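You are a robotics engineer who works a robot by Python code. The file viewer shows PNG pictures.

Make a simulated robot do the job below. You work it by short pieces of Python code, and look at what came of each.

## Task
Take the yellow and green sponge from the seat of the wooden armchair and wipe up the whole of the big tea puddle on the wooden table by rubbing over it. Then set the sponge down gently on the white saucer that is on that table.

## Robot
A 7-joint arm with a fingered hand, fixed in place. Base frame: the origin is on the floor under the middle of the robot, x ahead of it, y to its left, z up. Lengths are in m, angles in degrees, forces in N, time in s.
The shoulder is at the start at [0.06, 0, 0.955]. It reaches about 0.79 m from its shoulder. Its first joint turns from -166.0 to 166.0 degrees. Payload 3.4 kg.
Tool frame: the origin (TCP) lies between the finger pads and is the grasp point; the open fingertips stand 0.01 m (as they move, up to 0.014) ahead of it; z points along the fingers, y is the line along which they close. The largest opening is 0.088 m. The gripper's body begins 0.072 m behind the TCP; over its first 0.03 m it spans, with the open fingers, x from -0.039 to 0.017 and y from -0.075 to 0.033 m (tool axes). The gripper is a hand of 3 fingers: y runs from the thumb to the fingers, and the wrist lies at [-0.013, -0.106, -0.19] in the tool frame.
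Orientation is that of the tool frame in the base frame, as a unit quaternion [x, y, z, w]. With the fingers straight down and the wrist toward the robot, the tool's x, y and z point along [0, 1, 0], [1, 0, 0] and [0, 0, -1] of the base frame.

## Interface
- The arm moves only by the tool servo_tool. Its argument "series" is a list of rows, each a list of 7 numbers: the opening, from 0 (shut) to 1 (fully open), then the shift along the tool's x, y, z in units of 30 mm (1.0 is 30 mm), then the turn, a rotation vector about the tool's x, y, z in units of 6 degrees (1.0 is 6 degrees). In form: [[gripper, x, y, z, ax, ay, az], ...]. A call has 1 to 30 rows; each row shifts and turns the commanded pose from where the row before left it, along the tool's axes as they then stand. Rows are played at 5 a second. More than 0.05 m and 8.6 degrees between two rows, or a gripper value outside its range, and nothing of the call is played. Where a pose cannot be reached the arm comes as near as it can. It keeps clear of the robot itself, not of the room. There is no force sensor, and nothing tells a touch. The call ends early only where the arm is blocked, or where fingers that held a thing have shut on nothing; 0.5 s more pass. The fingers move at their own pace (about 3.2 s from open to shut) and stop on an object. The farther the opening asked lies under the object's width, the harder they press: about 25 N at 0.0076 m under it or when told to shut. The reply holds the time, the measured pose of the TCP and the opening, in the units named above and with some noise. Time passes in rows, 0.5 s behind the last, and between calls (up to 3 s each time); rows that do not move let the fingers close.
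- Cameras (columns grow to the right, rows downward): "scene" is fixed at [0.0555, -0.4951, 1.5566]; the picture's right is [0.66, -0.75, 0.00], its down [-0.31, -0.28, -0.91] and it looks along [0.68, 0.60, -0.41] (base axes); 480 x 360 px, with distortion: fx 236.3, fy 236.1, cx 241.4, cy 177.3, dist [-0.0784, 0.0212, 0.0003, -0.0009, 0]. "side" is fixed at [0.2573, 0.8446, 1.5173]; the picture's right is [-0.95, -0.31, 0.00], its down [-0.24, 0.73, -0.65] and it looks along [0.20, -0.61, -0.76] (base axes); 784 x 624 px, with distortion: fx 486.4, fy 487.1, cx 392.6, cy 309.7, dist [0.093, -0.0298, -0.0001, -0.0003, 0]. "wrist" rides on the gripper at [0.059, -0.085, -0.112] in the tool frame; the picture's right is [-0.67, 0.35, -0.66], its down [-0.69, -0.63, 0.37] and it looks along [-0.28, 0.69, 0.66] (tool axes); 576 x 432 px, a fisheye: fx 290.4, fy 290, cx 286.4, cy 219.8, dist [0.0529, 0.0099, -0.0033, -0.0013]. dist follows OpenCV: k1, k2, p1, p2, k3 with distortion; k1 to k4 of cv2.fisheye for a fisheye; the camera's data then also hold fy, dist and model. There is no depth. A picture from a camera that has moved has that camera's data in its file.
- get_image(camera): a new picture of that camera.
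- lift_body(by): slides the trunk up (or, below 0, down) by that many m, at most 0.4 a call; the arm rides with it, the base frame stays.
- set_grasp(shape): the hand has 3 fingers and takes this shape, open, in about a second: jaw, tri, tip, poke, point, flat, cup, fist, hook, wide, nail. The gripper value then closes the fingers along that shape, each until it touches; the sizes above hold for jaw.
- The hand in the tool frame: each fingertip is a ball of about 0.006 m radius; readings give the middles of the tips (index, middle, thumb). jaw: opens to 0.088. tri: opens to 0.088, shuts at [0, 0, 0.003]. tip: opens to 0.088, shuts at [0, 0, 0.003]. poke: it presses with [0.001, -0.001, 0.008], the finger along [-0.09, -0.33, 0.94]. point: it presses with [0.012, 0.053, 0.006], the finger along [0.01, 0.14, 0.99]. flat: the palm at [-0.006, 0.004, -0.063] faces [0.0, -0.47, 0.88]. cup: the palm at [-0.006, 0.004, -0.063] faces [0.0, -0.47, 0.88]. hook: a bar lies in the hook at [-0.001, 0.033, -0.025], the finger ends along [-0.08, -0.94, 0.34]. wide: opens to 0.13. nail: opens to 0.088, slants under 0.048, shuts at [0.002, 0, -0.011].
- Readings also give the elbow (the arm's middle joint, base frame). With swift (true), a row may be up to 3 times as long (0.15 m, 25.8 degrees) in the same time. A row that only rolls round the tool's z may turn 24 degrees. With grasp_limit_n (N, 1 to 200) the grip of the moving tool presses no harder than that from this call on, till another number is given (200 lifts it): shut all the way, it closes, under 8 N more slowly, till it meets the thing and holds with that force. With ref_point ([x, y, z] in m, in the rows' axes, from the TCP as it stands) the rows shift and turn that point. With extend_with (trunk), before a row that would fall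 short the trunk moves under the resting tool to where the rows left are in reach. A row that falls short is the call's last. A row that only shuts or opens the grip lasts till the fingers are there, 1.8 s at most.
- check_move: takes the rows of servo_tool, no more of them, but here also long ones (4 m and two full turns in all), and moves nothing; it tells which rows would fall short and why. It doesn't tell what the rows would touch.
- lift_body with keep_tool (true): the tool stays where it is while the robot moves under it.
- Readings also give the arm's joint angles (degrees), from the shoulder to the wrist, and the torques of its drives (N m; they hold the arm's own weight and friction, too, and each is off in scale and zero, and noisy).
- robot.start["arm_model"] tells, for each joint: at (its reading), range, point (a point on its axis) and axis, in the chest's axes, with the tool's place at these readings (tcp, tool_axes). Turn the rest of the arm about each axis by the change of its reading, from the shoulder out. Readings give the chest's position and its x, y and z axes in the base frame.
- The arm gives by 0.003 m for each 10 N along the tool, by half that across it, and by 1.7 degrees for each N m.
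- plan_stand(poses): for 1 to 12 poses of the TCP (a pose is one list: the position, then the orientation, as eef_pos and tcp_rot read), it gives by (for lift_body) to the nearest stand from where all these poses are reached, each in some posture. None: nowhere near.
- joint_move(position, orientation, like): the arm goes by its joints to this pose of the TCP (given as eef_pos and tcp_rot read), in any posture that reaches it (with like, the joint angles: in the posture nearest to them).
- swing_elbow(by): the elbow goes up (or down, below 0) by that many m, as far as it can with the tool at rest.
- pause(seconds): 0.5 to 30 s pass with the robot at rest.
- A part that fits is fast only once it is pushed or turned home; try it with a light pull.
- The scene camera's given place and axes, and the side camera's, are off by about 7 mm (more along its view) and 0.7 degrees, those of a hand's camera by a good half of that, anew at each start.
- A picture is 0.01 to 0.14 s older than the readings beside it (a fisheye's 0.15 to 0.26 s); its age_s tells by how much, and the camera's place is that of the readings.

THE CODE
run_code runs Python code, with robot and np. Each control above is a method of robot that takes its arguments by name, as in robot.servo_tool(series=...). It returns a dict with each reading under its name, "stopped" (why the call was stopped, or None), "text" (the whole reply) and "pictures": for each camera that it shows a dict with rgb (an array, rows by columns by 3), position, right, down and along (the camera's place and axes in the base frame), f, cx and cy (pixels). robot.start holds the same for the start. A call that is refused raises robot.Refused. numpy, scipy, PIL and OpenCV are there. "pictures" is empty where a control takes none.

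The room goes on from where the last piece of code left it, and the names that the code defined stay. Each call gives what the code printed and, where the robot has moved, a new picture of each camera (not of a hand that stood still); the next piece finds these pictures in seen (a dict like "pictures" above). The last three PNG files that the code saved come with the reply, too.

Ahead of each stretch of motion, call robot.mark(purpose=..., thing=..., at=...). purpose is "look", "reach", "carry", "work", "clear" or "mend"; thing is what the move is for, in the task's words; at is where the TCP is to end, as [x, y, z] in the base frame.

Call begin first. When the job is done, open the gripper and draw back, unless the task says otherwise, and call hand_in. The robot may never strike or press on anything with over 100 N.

Request:
begin()

```text
The code runs in /workdir/runs/start0.
time_s: 0.0
eef_pos: [0.4649, -0.0143, 1.114]
tcp_rot: [0.707, 0.707, 0.0, 0.0]
width: 0.0876
shape: jaw
fingertips: [[0.0058, 0.0491, 0.0015], [-0.0083, 0.0503, 0.0026], [0.0, -0.0502, 0.001]]
joint angles: [1.3, -7.5, -3.6, 87.7, 2.9, 62.9, -5.6]
joint torques: [-0.23, -3.59, 0.03, -6.12, 0.12, -0.47, 0.08]
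elbow: [0.0609, -0.0006, 1.2197]
trunk travel left (down, up): [-0.428, 0.162]
chest position: [-0.0012, -0.0001, 0.9537]
chest axes: [[1.0, 0.0004, 0.0005], [-0.0004, 1.0, -0.0005], [-0.0005, 0.0005, 1.0]]
at 0 s; pictures: scene, wrist, side
```

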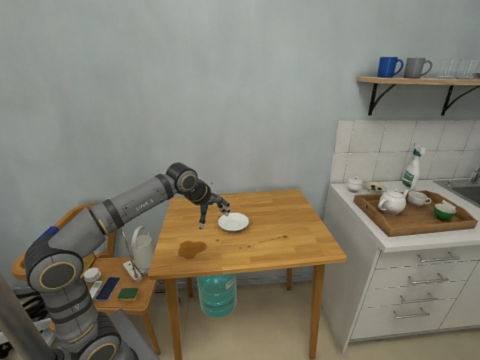

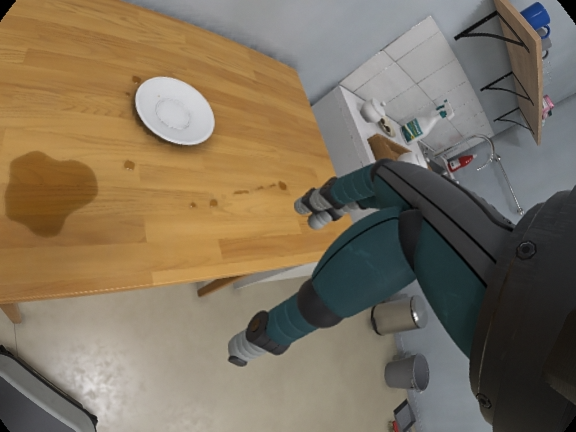

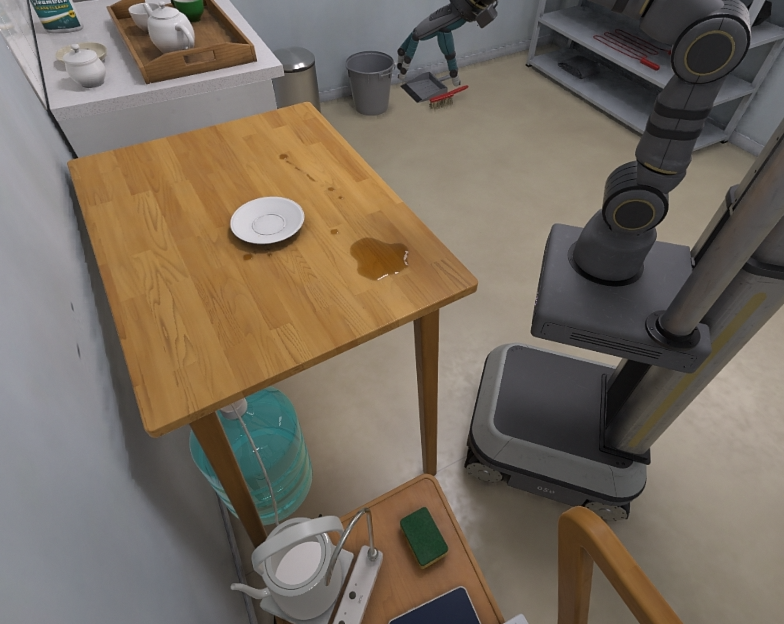

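```python
import cv2, json
from PIL import Image
S=robot.start
print({k:v for k,v in S.items() if k not in('pictures','text')})
for c,p in S['pictures'].items():
    print(c,{k:v for k,v in p.items() if k!='rgb'})
def crop(p,box,s,name):
    im=Image.fromarray(p['rgb']).crop(box); im=im.resize((im.width*s,im.height*s),Image.BICUBIC); im.save(name)
P=S['pictures']
crop(P['side'],(300,440,620,624),4,'a.png')
crop(P['scene'],(0,180,200,360),6,'b.png')
crop(P['side'],(200,130,500,330),4,'c.png')
```

```text
{'stopped': None, 'time_s': 0.0, 'eef_pos': [0.4649, -0.0143, 1.114], 'tcp_rot': [0.707, 0.707, 0.0, 0.0], 'width': 0.0876, 'shape': 'jaw', 'fingertips': [[0.0058, 0.0491, 0.0015], [-0.0083, 0.0503, 0.0026], [0.0, -0.0502, 0.001]], 'joint angles': [1.3, -7.5, -3.6, 87.7, 2.9, 62.9, -5.6], 'joint torques': [-0.23, -3.59, 0.03, -6.12, 0.12, -0.47, 0.08], 'elbow': [0.0609, -0.0006, 1.2197], 'trunk travel left (down, up)': [-0.428, 0.162], 'chest position': [-0.0012, -0.0001, 0.9537], 'chest axes': [[1.0, 0.0004, 0.0005], [-0.0004, 1.0, -0.0005], [-0.0005, 0.0005, 1.0]], 'arm_model': {'at': [1.34, -7.51, -3.6, 87.72, 2.91, 62.92, -5.55], 'range': [[-164.0, 164.0], [-84.0, 118.0], [-147.0, 147.0], [2.0, 147.0], [-164.0, 164.0], [-115.0, 115.0], [-172.0, 172.0]], 'point': [[0.0604, -0.0004, -0.1532], [0.0605, -0.0005, 0.0003], [0.0503, -0.0003, 0.0778], [0.0604, -0.0028, 0.2629], [0.1522, -0.0111, 0.3135], [0.3596, -0.0292, 0.3492], [0.4017, -0.0292, 0.2933]], 'axis': [[-0.0005, 0.0005, -1.0], [0.0233, 0.9997, 0.0005], [-0.1302, 0.0025, 0.9915], [0.0856, 0.9963, 0.0087], [0.9818, -0.0858, 0.1692], [0.0769, 0.9953, 0.0587], [0.6014, 0.0007, -0.799]], 'slides': [False, False, False, False, False, False, False], 'tcp': [0.4654, -0.0164, 0.1594], 'tool_axes': [[-0.0004, 1.0, 0.0005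], [1.0, 0.0004, -0.0005], [-0.0005, 0.0005, -1.0]]}}
scene {'position': array([ 0.0555, -0.4951,  1.5566]), 'right': array([ 0.6644, -0.7473,  0.    ]), 'down': array([-0.3094, -0.2751, -0.9103]), 'along': array([ 0.6803,  0.6048, -0.414 ]), 'f': 236.3, 'cx': 241.4, 'cy': 177.3, 'fy': 236.1, 'dist': array([-0.0784,  0.0212,  0.0003, -0.0009,  0.    ]), 'model': 'radial', 'age_s': 0.044}
wrist {'position': array([0.3779, 0.0439, 1.2264]), 'right': array([ 0.3483, -0.6689,  0.6568]), 'down': array([-0.6283, -0.6865, -0.366 ]), 'along': array([ 0.6956, -0.2852, -0.6594]), 'f': 290.4, 'cx': 286.4, 'cy': 219.8, 'fy': 290.0, 'dist': array([ 0.0529,  0.0099, -0.0033, -0.0013]), 'model': 'fisheye', 'age_s': 0.181}
side {'position': array([0.2573, 0.8446, 1.5173]), 'right': array([-0.9505, -0.3108,  0.    ]), 'down': array([-0.2373,  0.7256, -0.646 ]), 'along': array([ 0.2008, -0.614 , -0.7634]), 'f': 486.4, 'cx': 392.6, 'cy': 309.7, 'fy': 487.1, 'dist': array([ 0.093 , -0.0298, -0.0001, -0.0003,  0.    ]), 'model': 'radial', 'age_s': 0.024}
at 0 s; pictures: a.png, b.png, c.png
```

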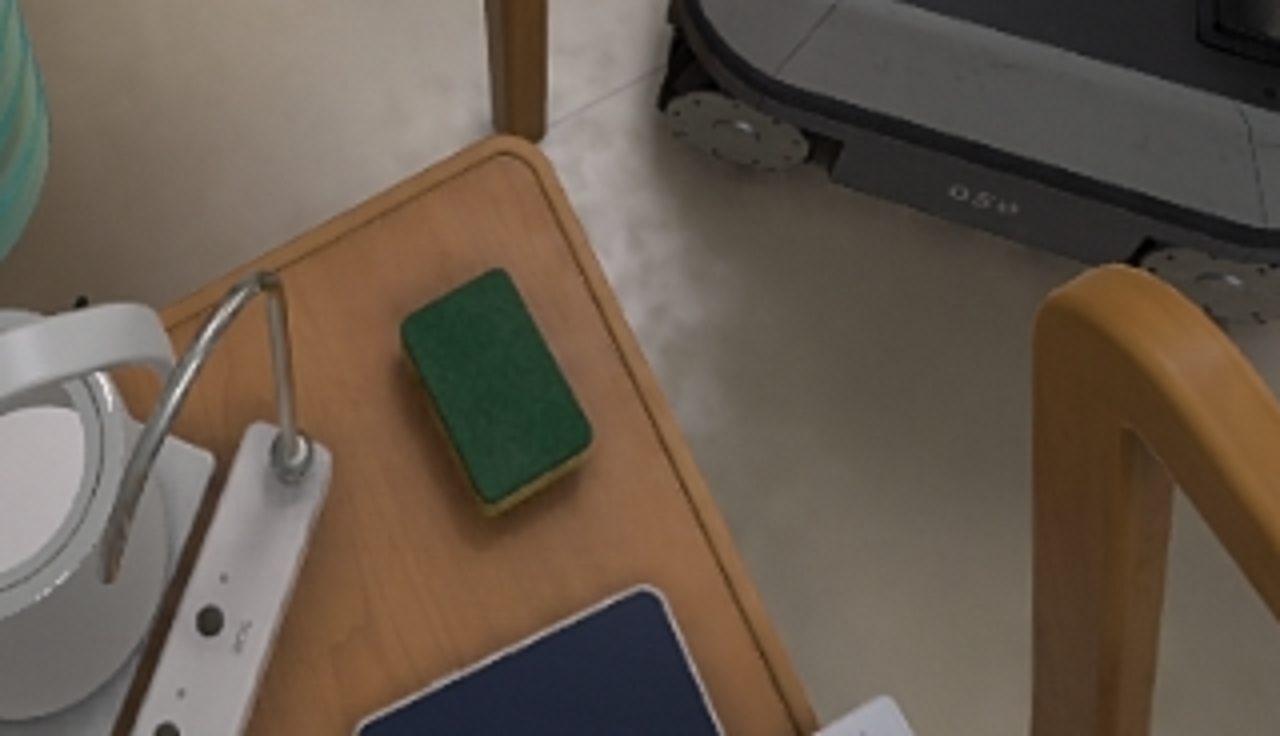

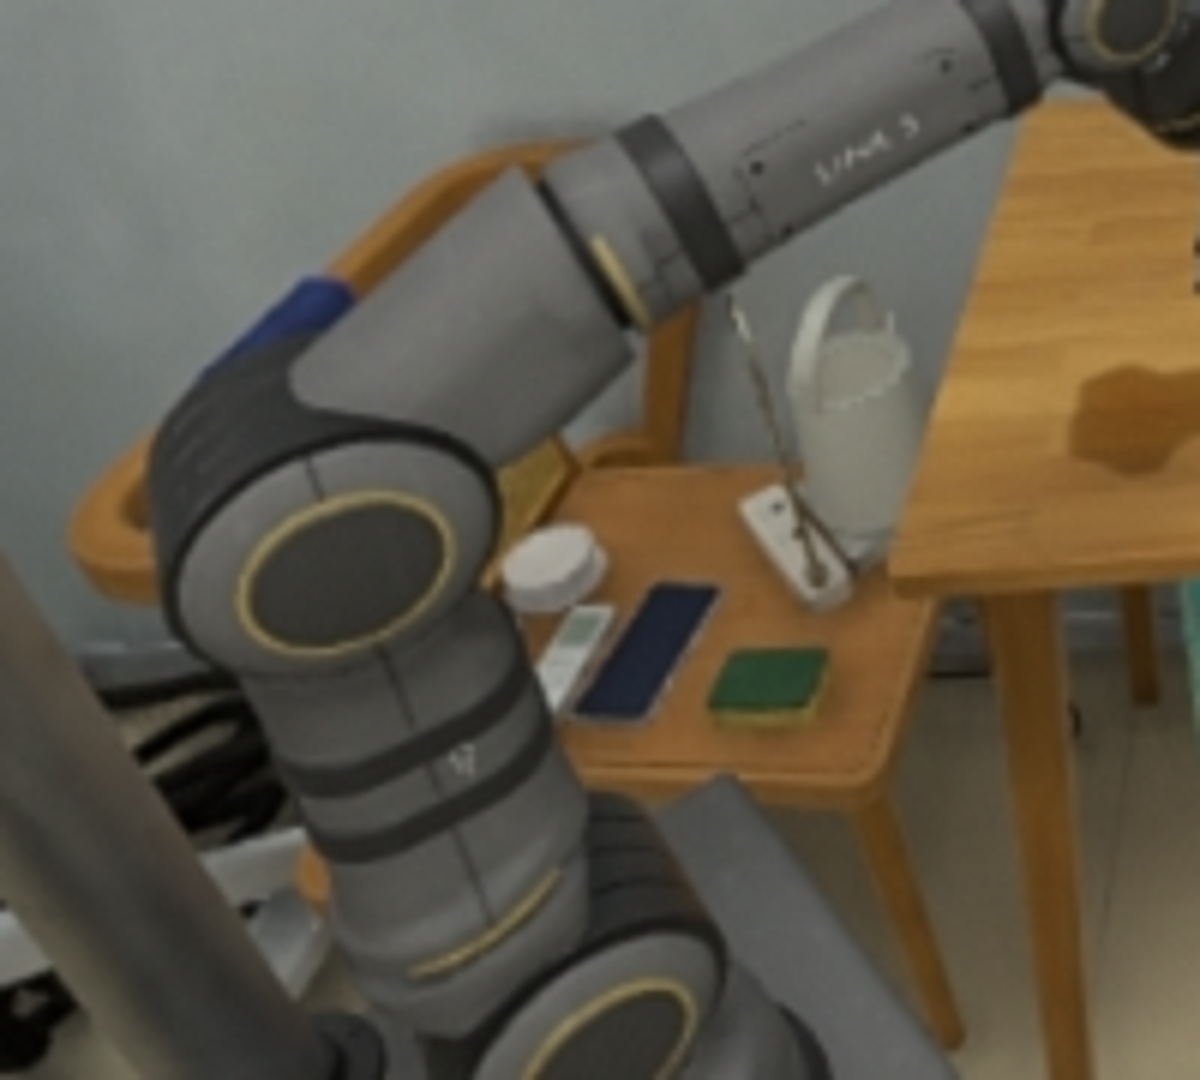

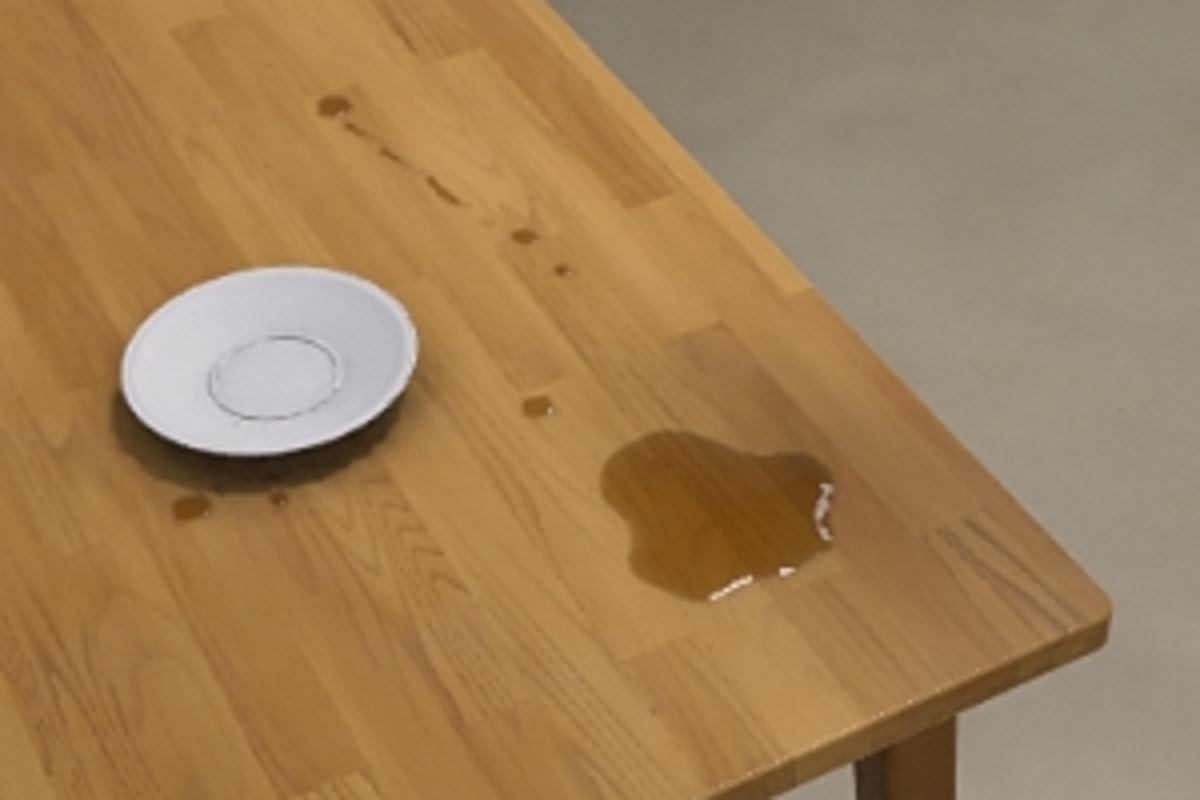

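```python
from scipy.spatial.transform import Rotation as Rot, Slerp
def Kmat(p): return np.array([[p['f'],0,p['cx']],[0,p['fy'],p['cy']],[0,0,1.]])
def Rc(p): return np.array([p['right'],p['down'],p['along']]).T
def ray(p,uv):
    uv=np.array(uv,float).reshape(-1,1,2)
    if p['model']=='fisheye': n=cv2.fisheye.undistortPoints(uv,Kmat(p),np.array(p['dist']))
    else: n=cv2.undistortPointsIter(uv,Kmat(p),np.array(p['dist']),None,None,(3,100,1e-9))
    n=n.reshape(-1,2); d=np.c_[n,np.ones(len(n))]@Rc(p).T
    return d/np.linalg.norm(d,axis=1,keepdims=True)
def proj(p,X):
    X=np.array(X,float).reshape(-1,3); c=(X-p['position'])@Rc(p)
    if p['model']=='fisheye': uv,_=cv2.fisheye.projectPoints(c.reshape(-1,1,3),np.zeros(3),np.zeros(3),Kmat(p),np.array(p['dist']))
    else: uv,_=cv2.projectPoints(c,np.zeros(3),np.zeros(3),Kmat(p),np.array(p['dist']))
    return uv.reshape(-1,2)
def onz(p,uv,z):
    d=ray(p,uv); t=(z-p['position'][2])/d[:,2]; return p['position']+d*t[:,None]
def tri(obs):
    A=np.zeros((3,3));b=np.zeros(3)
    for p,uv in obs:
        d=ray(p,uv)[0];M=np.eye(3)-np.outer(d,d);A+=M;b+=M@p['position']
    X=np.linalg.solve(A,b)
    return X,[float(np.round(np.linalg.norm(np.cross(X-p['position'],ray(p,uv)[0])),4)) for p,uv in obs]
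np.set_printoptions(precision=4,suppress=True,linewidth=150)
def avg(cam,n=8):
    ims=[robot.get_image(camera=cam)['pictures'][cam] for _ in range(n)]
    p=dict(ims[-1]); p['rgb']=np.mean([i['rgb'].astype(float) for i in ims],0).round().astype(np.uint8)
    for k in('position','right','down','along'): p[k]=np.mean([i[k] for i in ims],0)
    return p
P0={c:avg(c) for c in('scene','side','wrist')}
crop(P0['scene'],(130,170,370,300),6,'a.png')
crop(P0['wrist'],(0,0,360,320),4,'b.png')
crop(P0['side'],(50,80,500,460),3,'c.png')
```

```text
at 0 s; pictures: a.png, b.png, c.png
```

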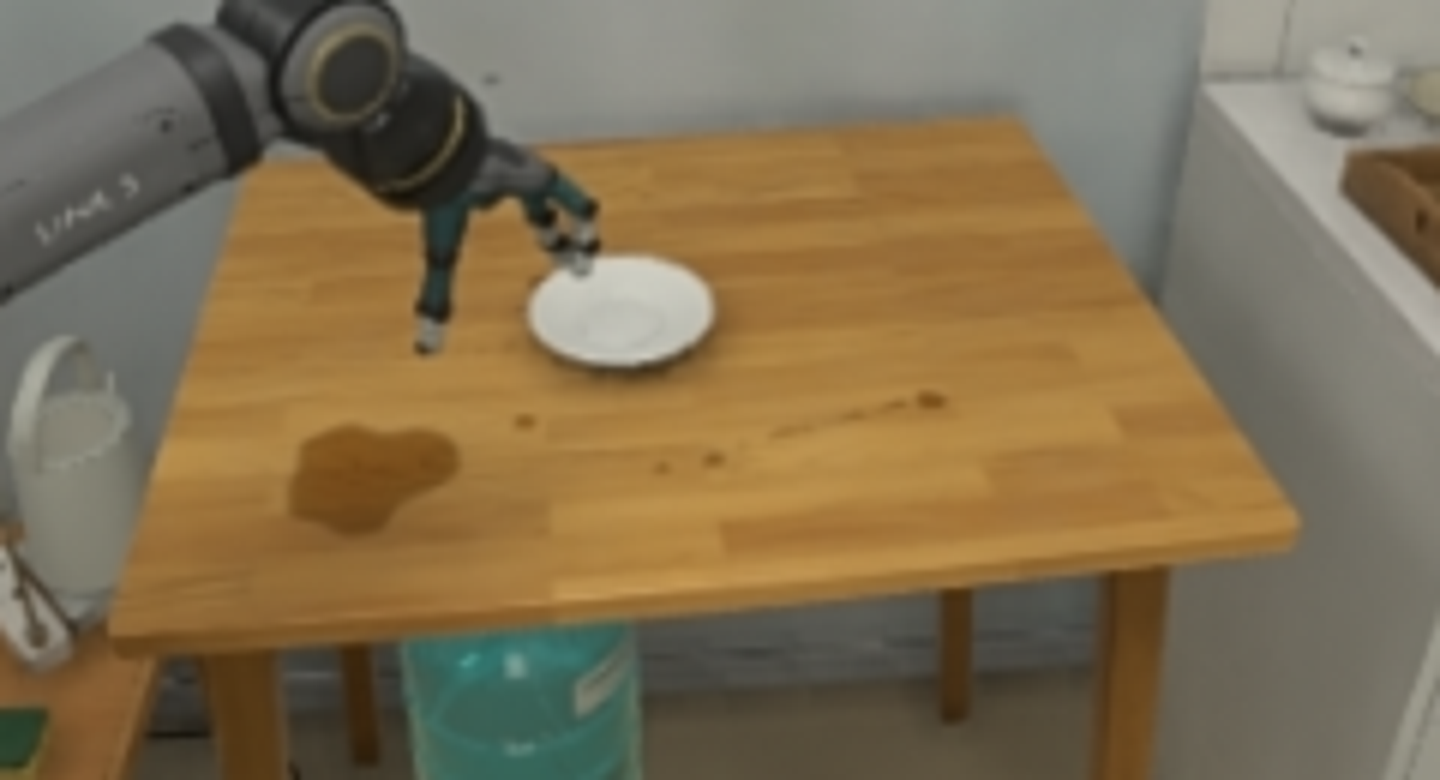

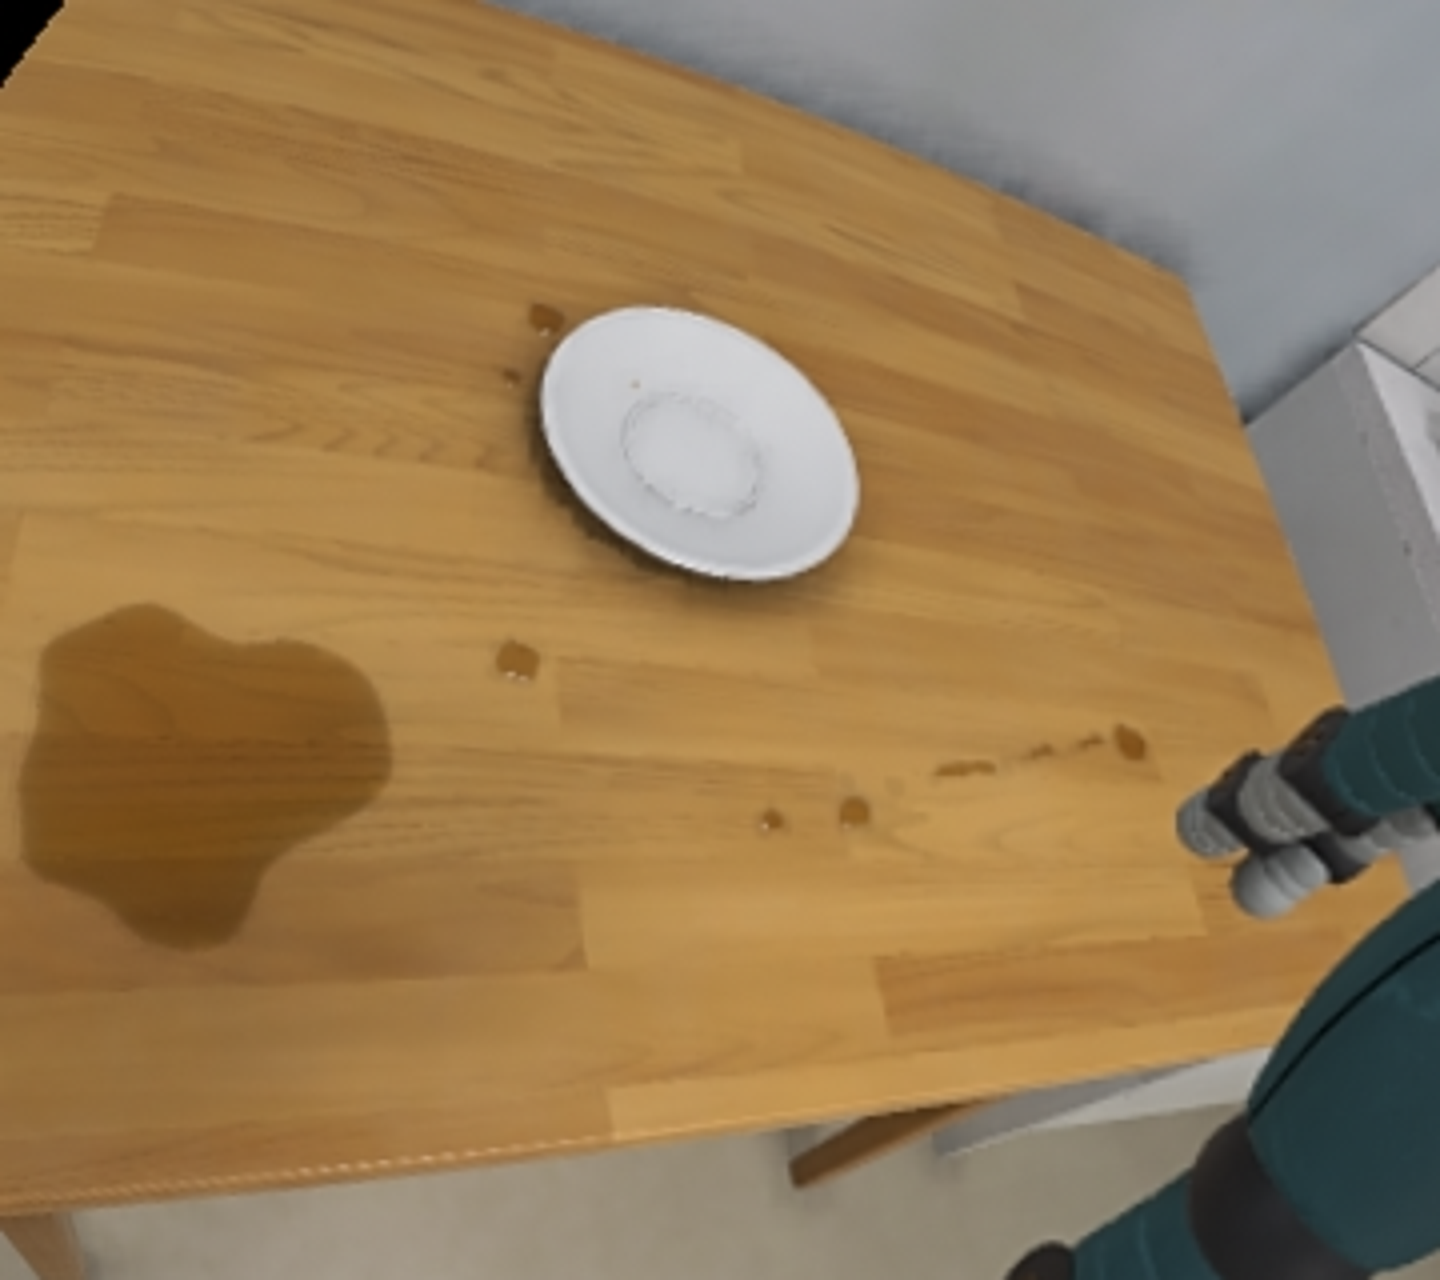

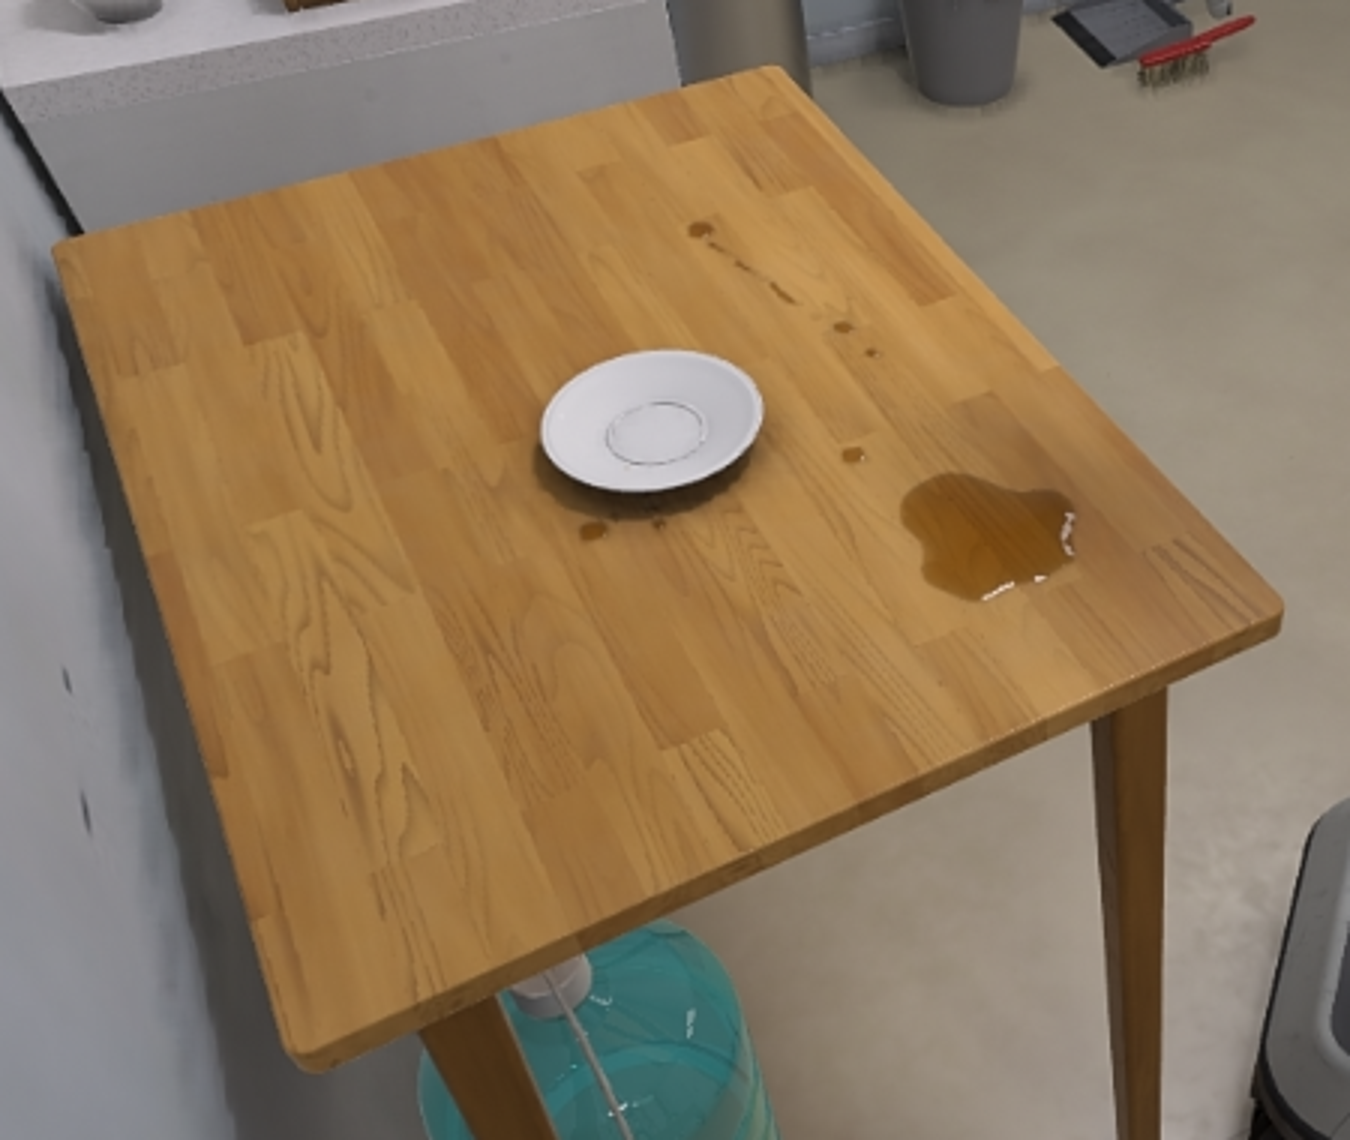

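```python
def cv(x0,y0,s): return lambda X,Y:(x0+X/s-.5,y0+Y/s-.5)
sc=cv(130,170,6); wr=cv(0,0,4); sd=cv(50,80,3)
feat={
'd1':dict(scene=sc(525,422),wrist=wr(517,661),side=sd(854,455)),
'd2':dict(scene=sc(661,468),wrist=wr(771,820),side=sd(872,353)),
'd3':dict(scene=sc(713,460),wrist=wr(854,811),side=sd(843,327)),
'd4':dict(scene=sc(931,400),wrist=wr(1130,742),side=sd(701,230)),
'd5':dict(wrist=wr(546,319),side=sd(594,531)),
'd6':dict(wrist=wr(511,377),side=sd(659,524)),
'pk':dict(scene=sc(553,596),wrist=wr(607,1091),side=sd(1041,372)),
'pk2':dict(scene=sc(720,524),wrist=wr(876,957),side=sd(919,307)),
'cFL':dict(scene=sc(103,638),side=sd(1291,608)),
'cFR':dict(scene=sc(1304,524),side=sd(776,62)),
'cBR':dict(scene=sc(1018,116),side=sd(49,245),wrist=wr(1186,276)),
'sau':dict(scene=sc(622,322),side=sd(657,433),wrist=wr(692,455)),
}
for k,f in feat.items():
    print(k,*tri([(P0[c],uv) for c,uv in f.items()]))
crop(P0['scene'],(100,270,160,315),20,'a.png')
crop(P0['side'],(385,495,465,580),12,'b.png')
crop(P0['side'],(380,0,520,110),8,'c.png')
```

```text
d1 [0.613  0.1466 0.8577] [0.0055, 0.0048, 0.0037]
d2 [0.6433 0.0375 0.8575] [0.0051, 0.0043, 0.0037]
d3 [0.6752 0.0154 0.8573] [0.0048, 0.0042, 0.0034]
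d4 [ 0.8335 -0.0672  0.8574] [0.0074, 0.0036, 0.0053]
d5 [0.7465 0.2668 0.8516] [0.0017, 0.0017]
d6 [0.7091 0.2479 0.8514] [0.0009, 0.0009]
pk [0.5181 0.0161 0.8509] [0.0026, 0.0023, 0.0012]
pk2 [ 0.6312 -0.0283  0.8555] [0.0038, 0.0038, 0.0034]
cFL [0.2968 0.1981 0.8554] [0.0008, 0.0008]
cFR [ 0.8901 -0.334   0.856 ] [0.0062, 0.0062]
cBR [1.2916 0.1144 0.8588] [0.0118, 0.0108, 0.003]
sau [0.7468 0.1743 0.8632] [0.0066, 0.0039, 0.0046]
at 0 s; pictures: a.png, b.png, c.png
```

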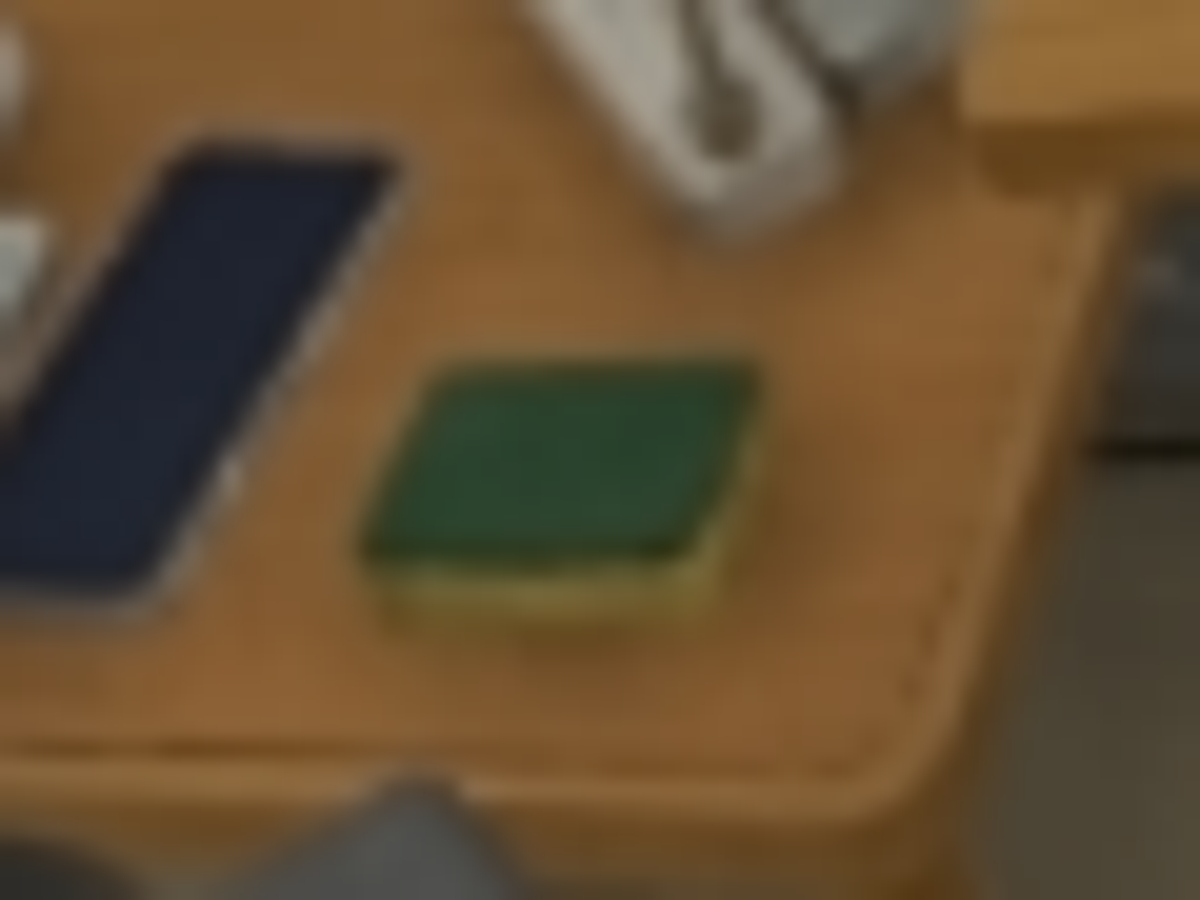

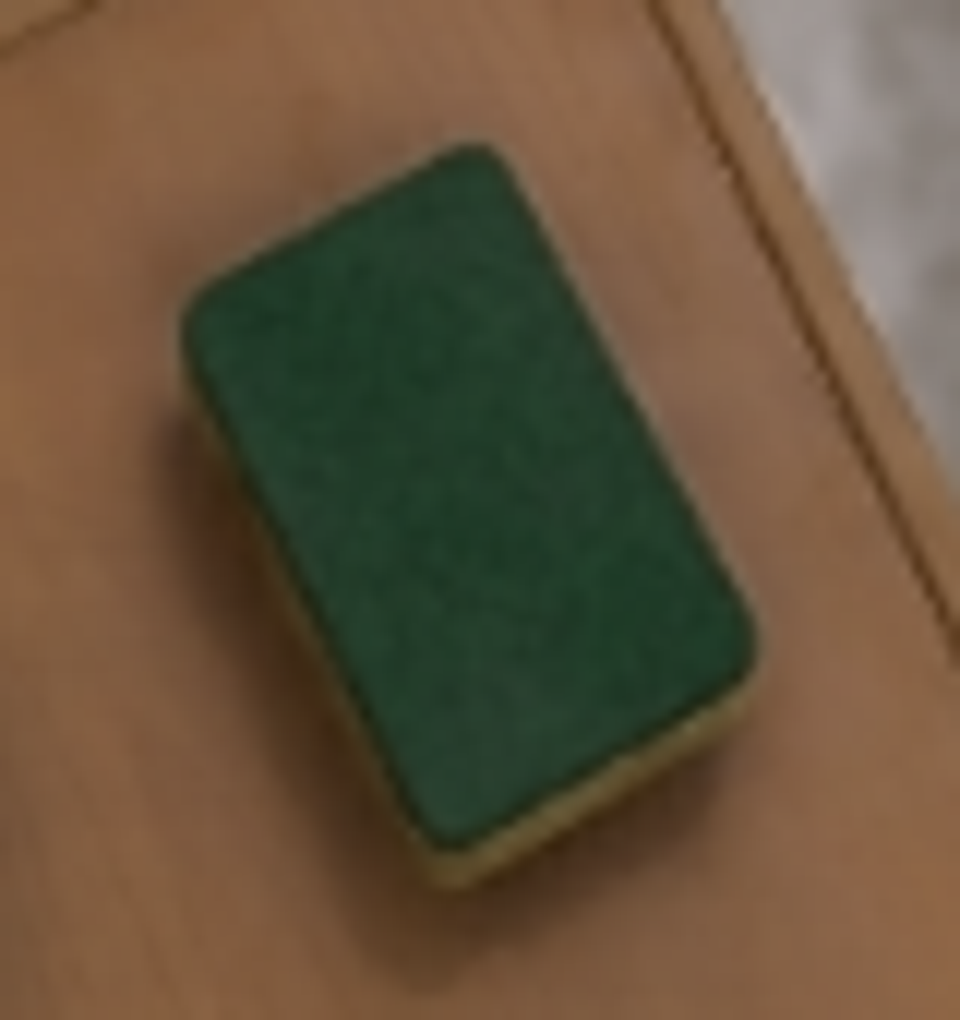

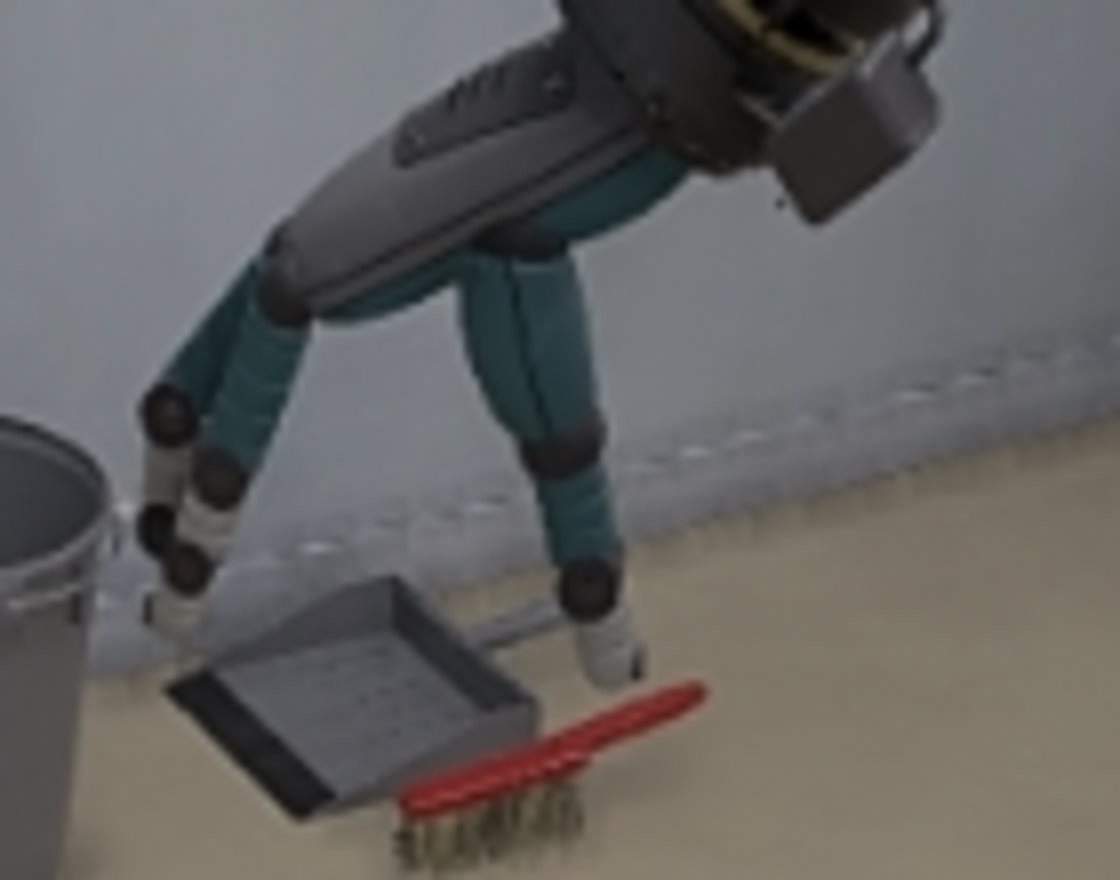

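```python
from scipy.optimize import least_squares
sc2=cv(100,270,20); sd2=cv(385,495,12); sd3=cv(380,0,8); sdA=cv(300,440,4); scB=cv(0,180,6)
R0=Rot.from_quat(S['tcp_rot']).as_matrix(); T0=np.array(S['eef_pos'])
tips=T0+np.array(S['fingertips'])@R0.T
for c in P0: print(c,proj(P0[c],tips))
print(sc(429,341),sd3(615,662),sd3(174,612),wr(1205,825),wr(1265,886))
feat.update({
's1':dict(scene=sc2(770,355),side=sd2(168,306)),
's2':dict(scene=sc2(690,552),side=sd2(490,124)),
's3':dict(scene=sc2(350,558),side=sd2(772,662)),
's4':dict(scene=sc2(440,365),side=sd2(440,858)),
'tab':dict(scene=sc2(150,600),side=sdA(657,581)),
'seatc':dict(scene=sc2(885,770),side=sdA(514,152)),
'tap':dict(scene=sc2(722,122),side=sdA(292,460)),
})
# observation list: (name, picture, camtype, uv, sigma)
OBS=[]
for k,f in feat.items():
    for c,uv in f.items(): OBS.append((k,P0[c],c,uv,0.35 if k[0]=='d' else 0.8))
KNOWN=[(tips[2],P0['scene'],'scene',sc(429,341),.7),(tips[2],P0['side'],'side',sd3(615,662),.7),(tips[0],P0['side'],'side',sd3(174,612),.7),
(tips[0],P0['wrist'],'wrist',wr(1208,825),2.5),(tips[1],P0['wrist'],'wrist',wr(1265,884),2.5)]
TABLE=['d1','d2','d3','d4','d5','d6','pk','pk2','cFL','cFR','cBR']
def corr(p,d):
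    q=dict(p); R=Rc(p); U,_,Vt=np.linalg.svd(R); R=U@Vt
    q['position']=np.array(p['position'])+R@d[:3]; R2=R@Rot.from_rotvec(d[3:]).as_matrix()
    q['right'],q['down'],q['along']=R2.T; return q
CAMS=['scene','side','wrist']
def bundle():
    names=sorted({o[0] for o in OBS})
    X0=[tri([(o[1],o[3]) for o in OBS if o[0]==n])[0] for n in names]
    def un(x): return {c:x[6*i:6*i+6] for i,c in enumerate(CAMS)},dict(zip(names,x[18:].reshape(-1,3)))
    def res(x):
        D,X=un(x); r=[]
        for n,p,c,uv,s in OBS: r+=list((proj(corr(p,D[c]),X[n])[0]-uv)/s)
        for Xk,p,c,uv,s in KNOWN: r+=list((proj(corr(p,D[c]),Xk)[0]-uv)/s)
        for c in CAMS:
            k=.55 if c=='wrist' else 1
            r+=list(D[c][:3]/(np.array([.004,.004,.007])*k))+list(D[c][3:]/(np.radians(.45)*k))
        z=np.array([X[n][2] for n in TABLE]); r+=list((z-z.mean())/.0005)
        z=np.array([X[n][2] for n in('s1','s2','s3','s4')]); r+=list((z-z.mean())/.001)
        return np.array(r)
    s=least_squares(res,np.r_[np.zeros(18),np.ravel(X0)],loss='soft_l1',x_scale=.01)
    print('cost',s.cost,len(s.fun),np.abs(s.fun).max())
    return un(s.x)
D,X=bundle()
for c in D: print(c,D[c][:3],np.degrees(D[c][3:]))
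for n in X: print(n,X[n])
```

```text
scene [[223.7843 215.6278]
 [227.0355 217.3374]
 [201.941  229.7002]]
side [[404.426   74.7448]
 [406.0998  71.7522]
 [459.6531  81.0118]]
wrist [[298.406  207.4856]
 [311.9371 222.0453]
 [233.89   354.3611]]
(201.0, 226.33333333333334) (456.375, 82.25) (401.25, 76.0) (300.75, 205.75) (315.75, 221.0)
cost 10.006198603435053 135 3.143830511609451
scene [0.0031 0.0021 0.0052] [-0.6075 -0.0383  0.3446]
side [ 0.0028 -0.0001 -0.0035] [0.0274 0.0243 0.2876]
wrist [-0.0016  0.0004 -0.0019] [-0.3135 -0.0457  0.0112]
cBR [1.2867 0.1097 0.8528]
cFL [0.2936 0.1935 0.8528]
cFR [ 0.8824 -0.3392  0.8529]
d1 [0.6104 0.1427 0.8529]
d2 [0.6402 0.0333 0.8529]
d3 [0.6721 0.0111 0.8529]
d4 [ 0.8293 -0.0715  0.853 ]
d5 [0.7428 0.2651 0.8528]
d6 [0.7052 0.2464 0.8528]
pk [0.5146 0.0147 0.8528]
pk2 [ 0.6273 -0.0322  0.8528]
s1 [0.3458 0.5314 0.4646]
s2 [0.3009 0.4857 0.4646]
s3 [0.235  0.5528 0.4646]
s4 [0.2793 0.5972 0.4645]
sau [0.7439 0.1703 0.8586]
seatc [0.312  0.4156 0.4316]
tab [0.1938 0.5978 0.4459]
tap [0.3743 0.6096 0.4743]
at 0 s; pictures: none, as the robot has not moved
```

```python
C={c:corr(P0[c],D[c]) for c in CAMS}
ZT=0.8528
def ortho(p,x0,x1,y0,y1,z,res=0.0005):
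    # rows: x from x1 down to x0 ; cols: y from y1 to y0
    xs=np.arange(x1,x0,-res); ys=np.arange(y1,y0,-res)
    G=np.stack(np.meshgrid(xs,ys,indexing='ij'),-1); G=np.dstack([G,np.full(G.shape[:2],z)])
    uv=proj(p,G.reshape(-1,3)).reshape(len(xs),len(ys),2).astype(np.float32)
    return cv2.remap(p['rgb'],uv[...,0],uv[...,1],cv2.INTER_CUBIC)
def grid(im,x1,y1,res,step=.05):
    im=im.copy()
    for i in range(0,im.shape[0],int(round(step/res))):
        cv2.line(im,(0,i),(im.shape[1],i),(0,0,255),1); cv2.putText(im,'x%.2f'%(x1-i*res),(2,i+14),0,.45,(0,0,0),1)
    for j in range(0,im.shape[1],int(round(step/res))):
        cv2.line(im,(j,0),(j,im.shape[0]),(0,0,255),1); cv2.putText(im,'y%.2f'%(y1-j*res),(j+2,im.shape[0]-4),0,.45,(0,0,0),1)
    return im
Image.fromarray(np.hstack([grid(ortho(C[c],.28,.85,0,.35,ZT),.85,.35,.0005) for c in('side','wrist')])).save('a.png')
# saucer rim
def white_contour(p,seed,thr):
    im=p['rgb'].astype(int); m=((im[...,2]>thr)).astype(np.uint8)
    n,l=cv2.connectedComponents(m); m=(l==l[int(seed[1]),int(seed[0])]).astype(np.uint8)
    big=cv2.resize(p['rgb'][...,2],None,fx=4,fy=4,interpolation=cv2.INTER_LINEAR)
    mb=(big>thr)&(cv2.resize(cv2.dilate(m,np.ones((3,3))),None,fx=4,fy=4,interpolation=0)>0)
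    c=max(cv2.findContours(mb.astype(np.uint8),cv2.RETR_EXTERNAL,cv2.CHAIN_APPROX_NONE)[0],key=len)[:,0]
    return (c[::8]+.5)/4-.5
cs={c:white_contour(C[c],feat['sau'][c],125) for c in('side','wrist')}
f=lambda x:np.concatenate([np.linalg.norm(onz(C[c],cs[c],x[2])[:,:2]-x[:2],axis=1)-x[3] for c in cs])
s=least_squares(f,[.74,.17,.87,.07]); print('saucer',s.x,s.fun.std())
print('arm end',tri([(C['side'],sdA(1110,300)),(C['scene'],scB(100,545))]))
print('tap top',tri([(C['side'],sdA(262,280)),(C['scene'],scB(790,490))]),tri([(C['side'],sdA(112,575)),(C['scene'],scB(732,300))]))
print('kettle lid',tri([(C['side'],(298,562)),(C['scene'],scB(852,365))]))
print('platform',tri([(C['side'],(533,317)),(C['scene'],scB(722,772))]))
def Rt(yaw,ty=0,tx=0):
    return Rot.from_euler('z',yaw,degrees=True)*Rot.from_quat([.70711,.70711,0,0])*Rot.from_euler('y',ty,degrees=True)*Rot.from_euler('x',tx,degrees=True)
W=np.array([-.013,-.106,-.19])
for ty in(0,15,20,25,30):
    g=[.290,.542,.452]+list(Rt(45,ty).as_quat())
    w=Rt(0,ty).apply(W); yw=14-np.degrees(np.arctan2(-w[1],-w[0]))
    pl=[.742,.170,.885]+list(Rt(yw,ty).as_quat())
    print(ty,yw,g[:3]+Rt(45,ty).apply(W),robot.plan_stand(poses=[g])['text'],'|',robot.plan_stand(poses=[pl])['text'])
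```

```text
saucer [0.7444 0.1697 0.8727 0.0743] 0.0003554660980393282
arm end (array([0.02  , 0.5647, 0.8563]), [0.0727, 0.0727])
tap top (array([0.3798, 0.5802, 0.6148]), [0.0152, 0.0152]) (array([0.3973, 0.7205, 0.7331]), [0.0042, 0.0042])
kettle lid (array([0.478 , 0.6889, 0.6214]), [0.0065, 0.0065])
platform (array([0.177 , 0.1901, 0.7858]), [0.0051, 0.0051])
0 7.008074653332206 [0.2242 0.4579 0.642 ] by: -0.3 | by: None
15 -16.21581711535482 [0.2587 0.4234 0.6322] by: -0.3 | by: None
20 -22.065862202425386 [0.2696 0.4125 0.6261] by: -0.3 | by: None
25 -26.98000559763694 [0.2802 0.4019 0.6187] by: -0.3 | by: None
30 -31.06973213100393 [0.2902 0.3919 0.61  ] by: -0.3 | by: None
at 0 s; pictures: scene, wrist, side, a.png
```

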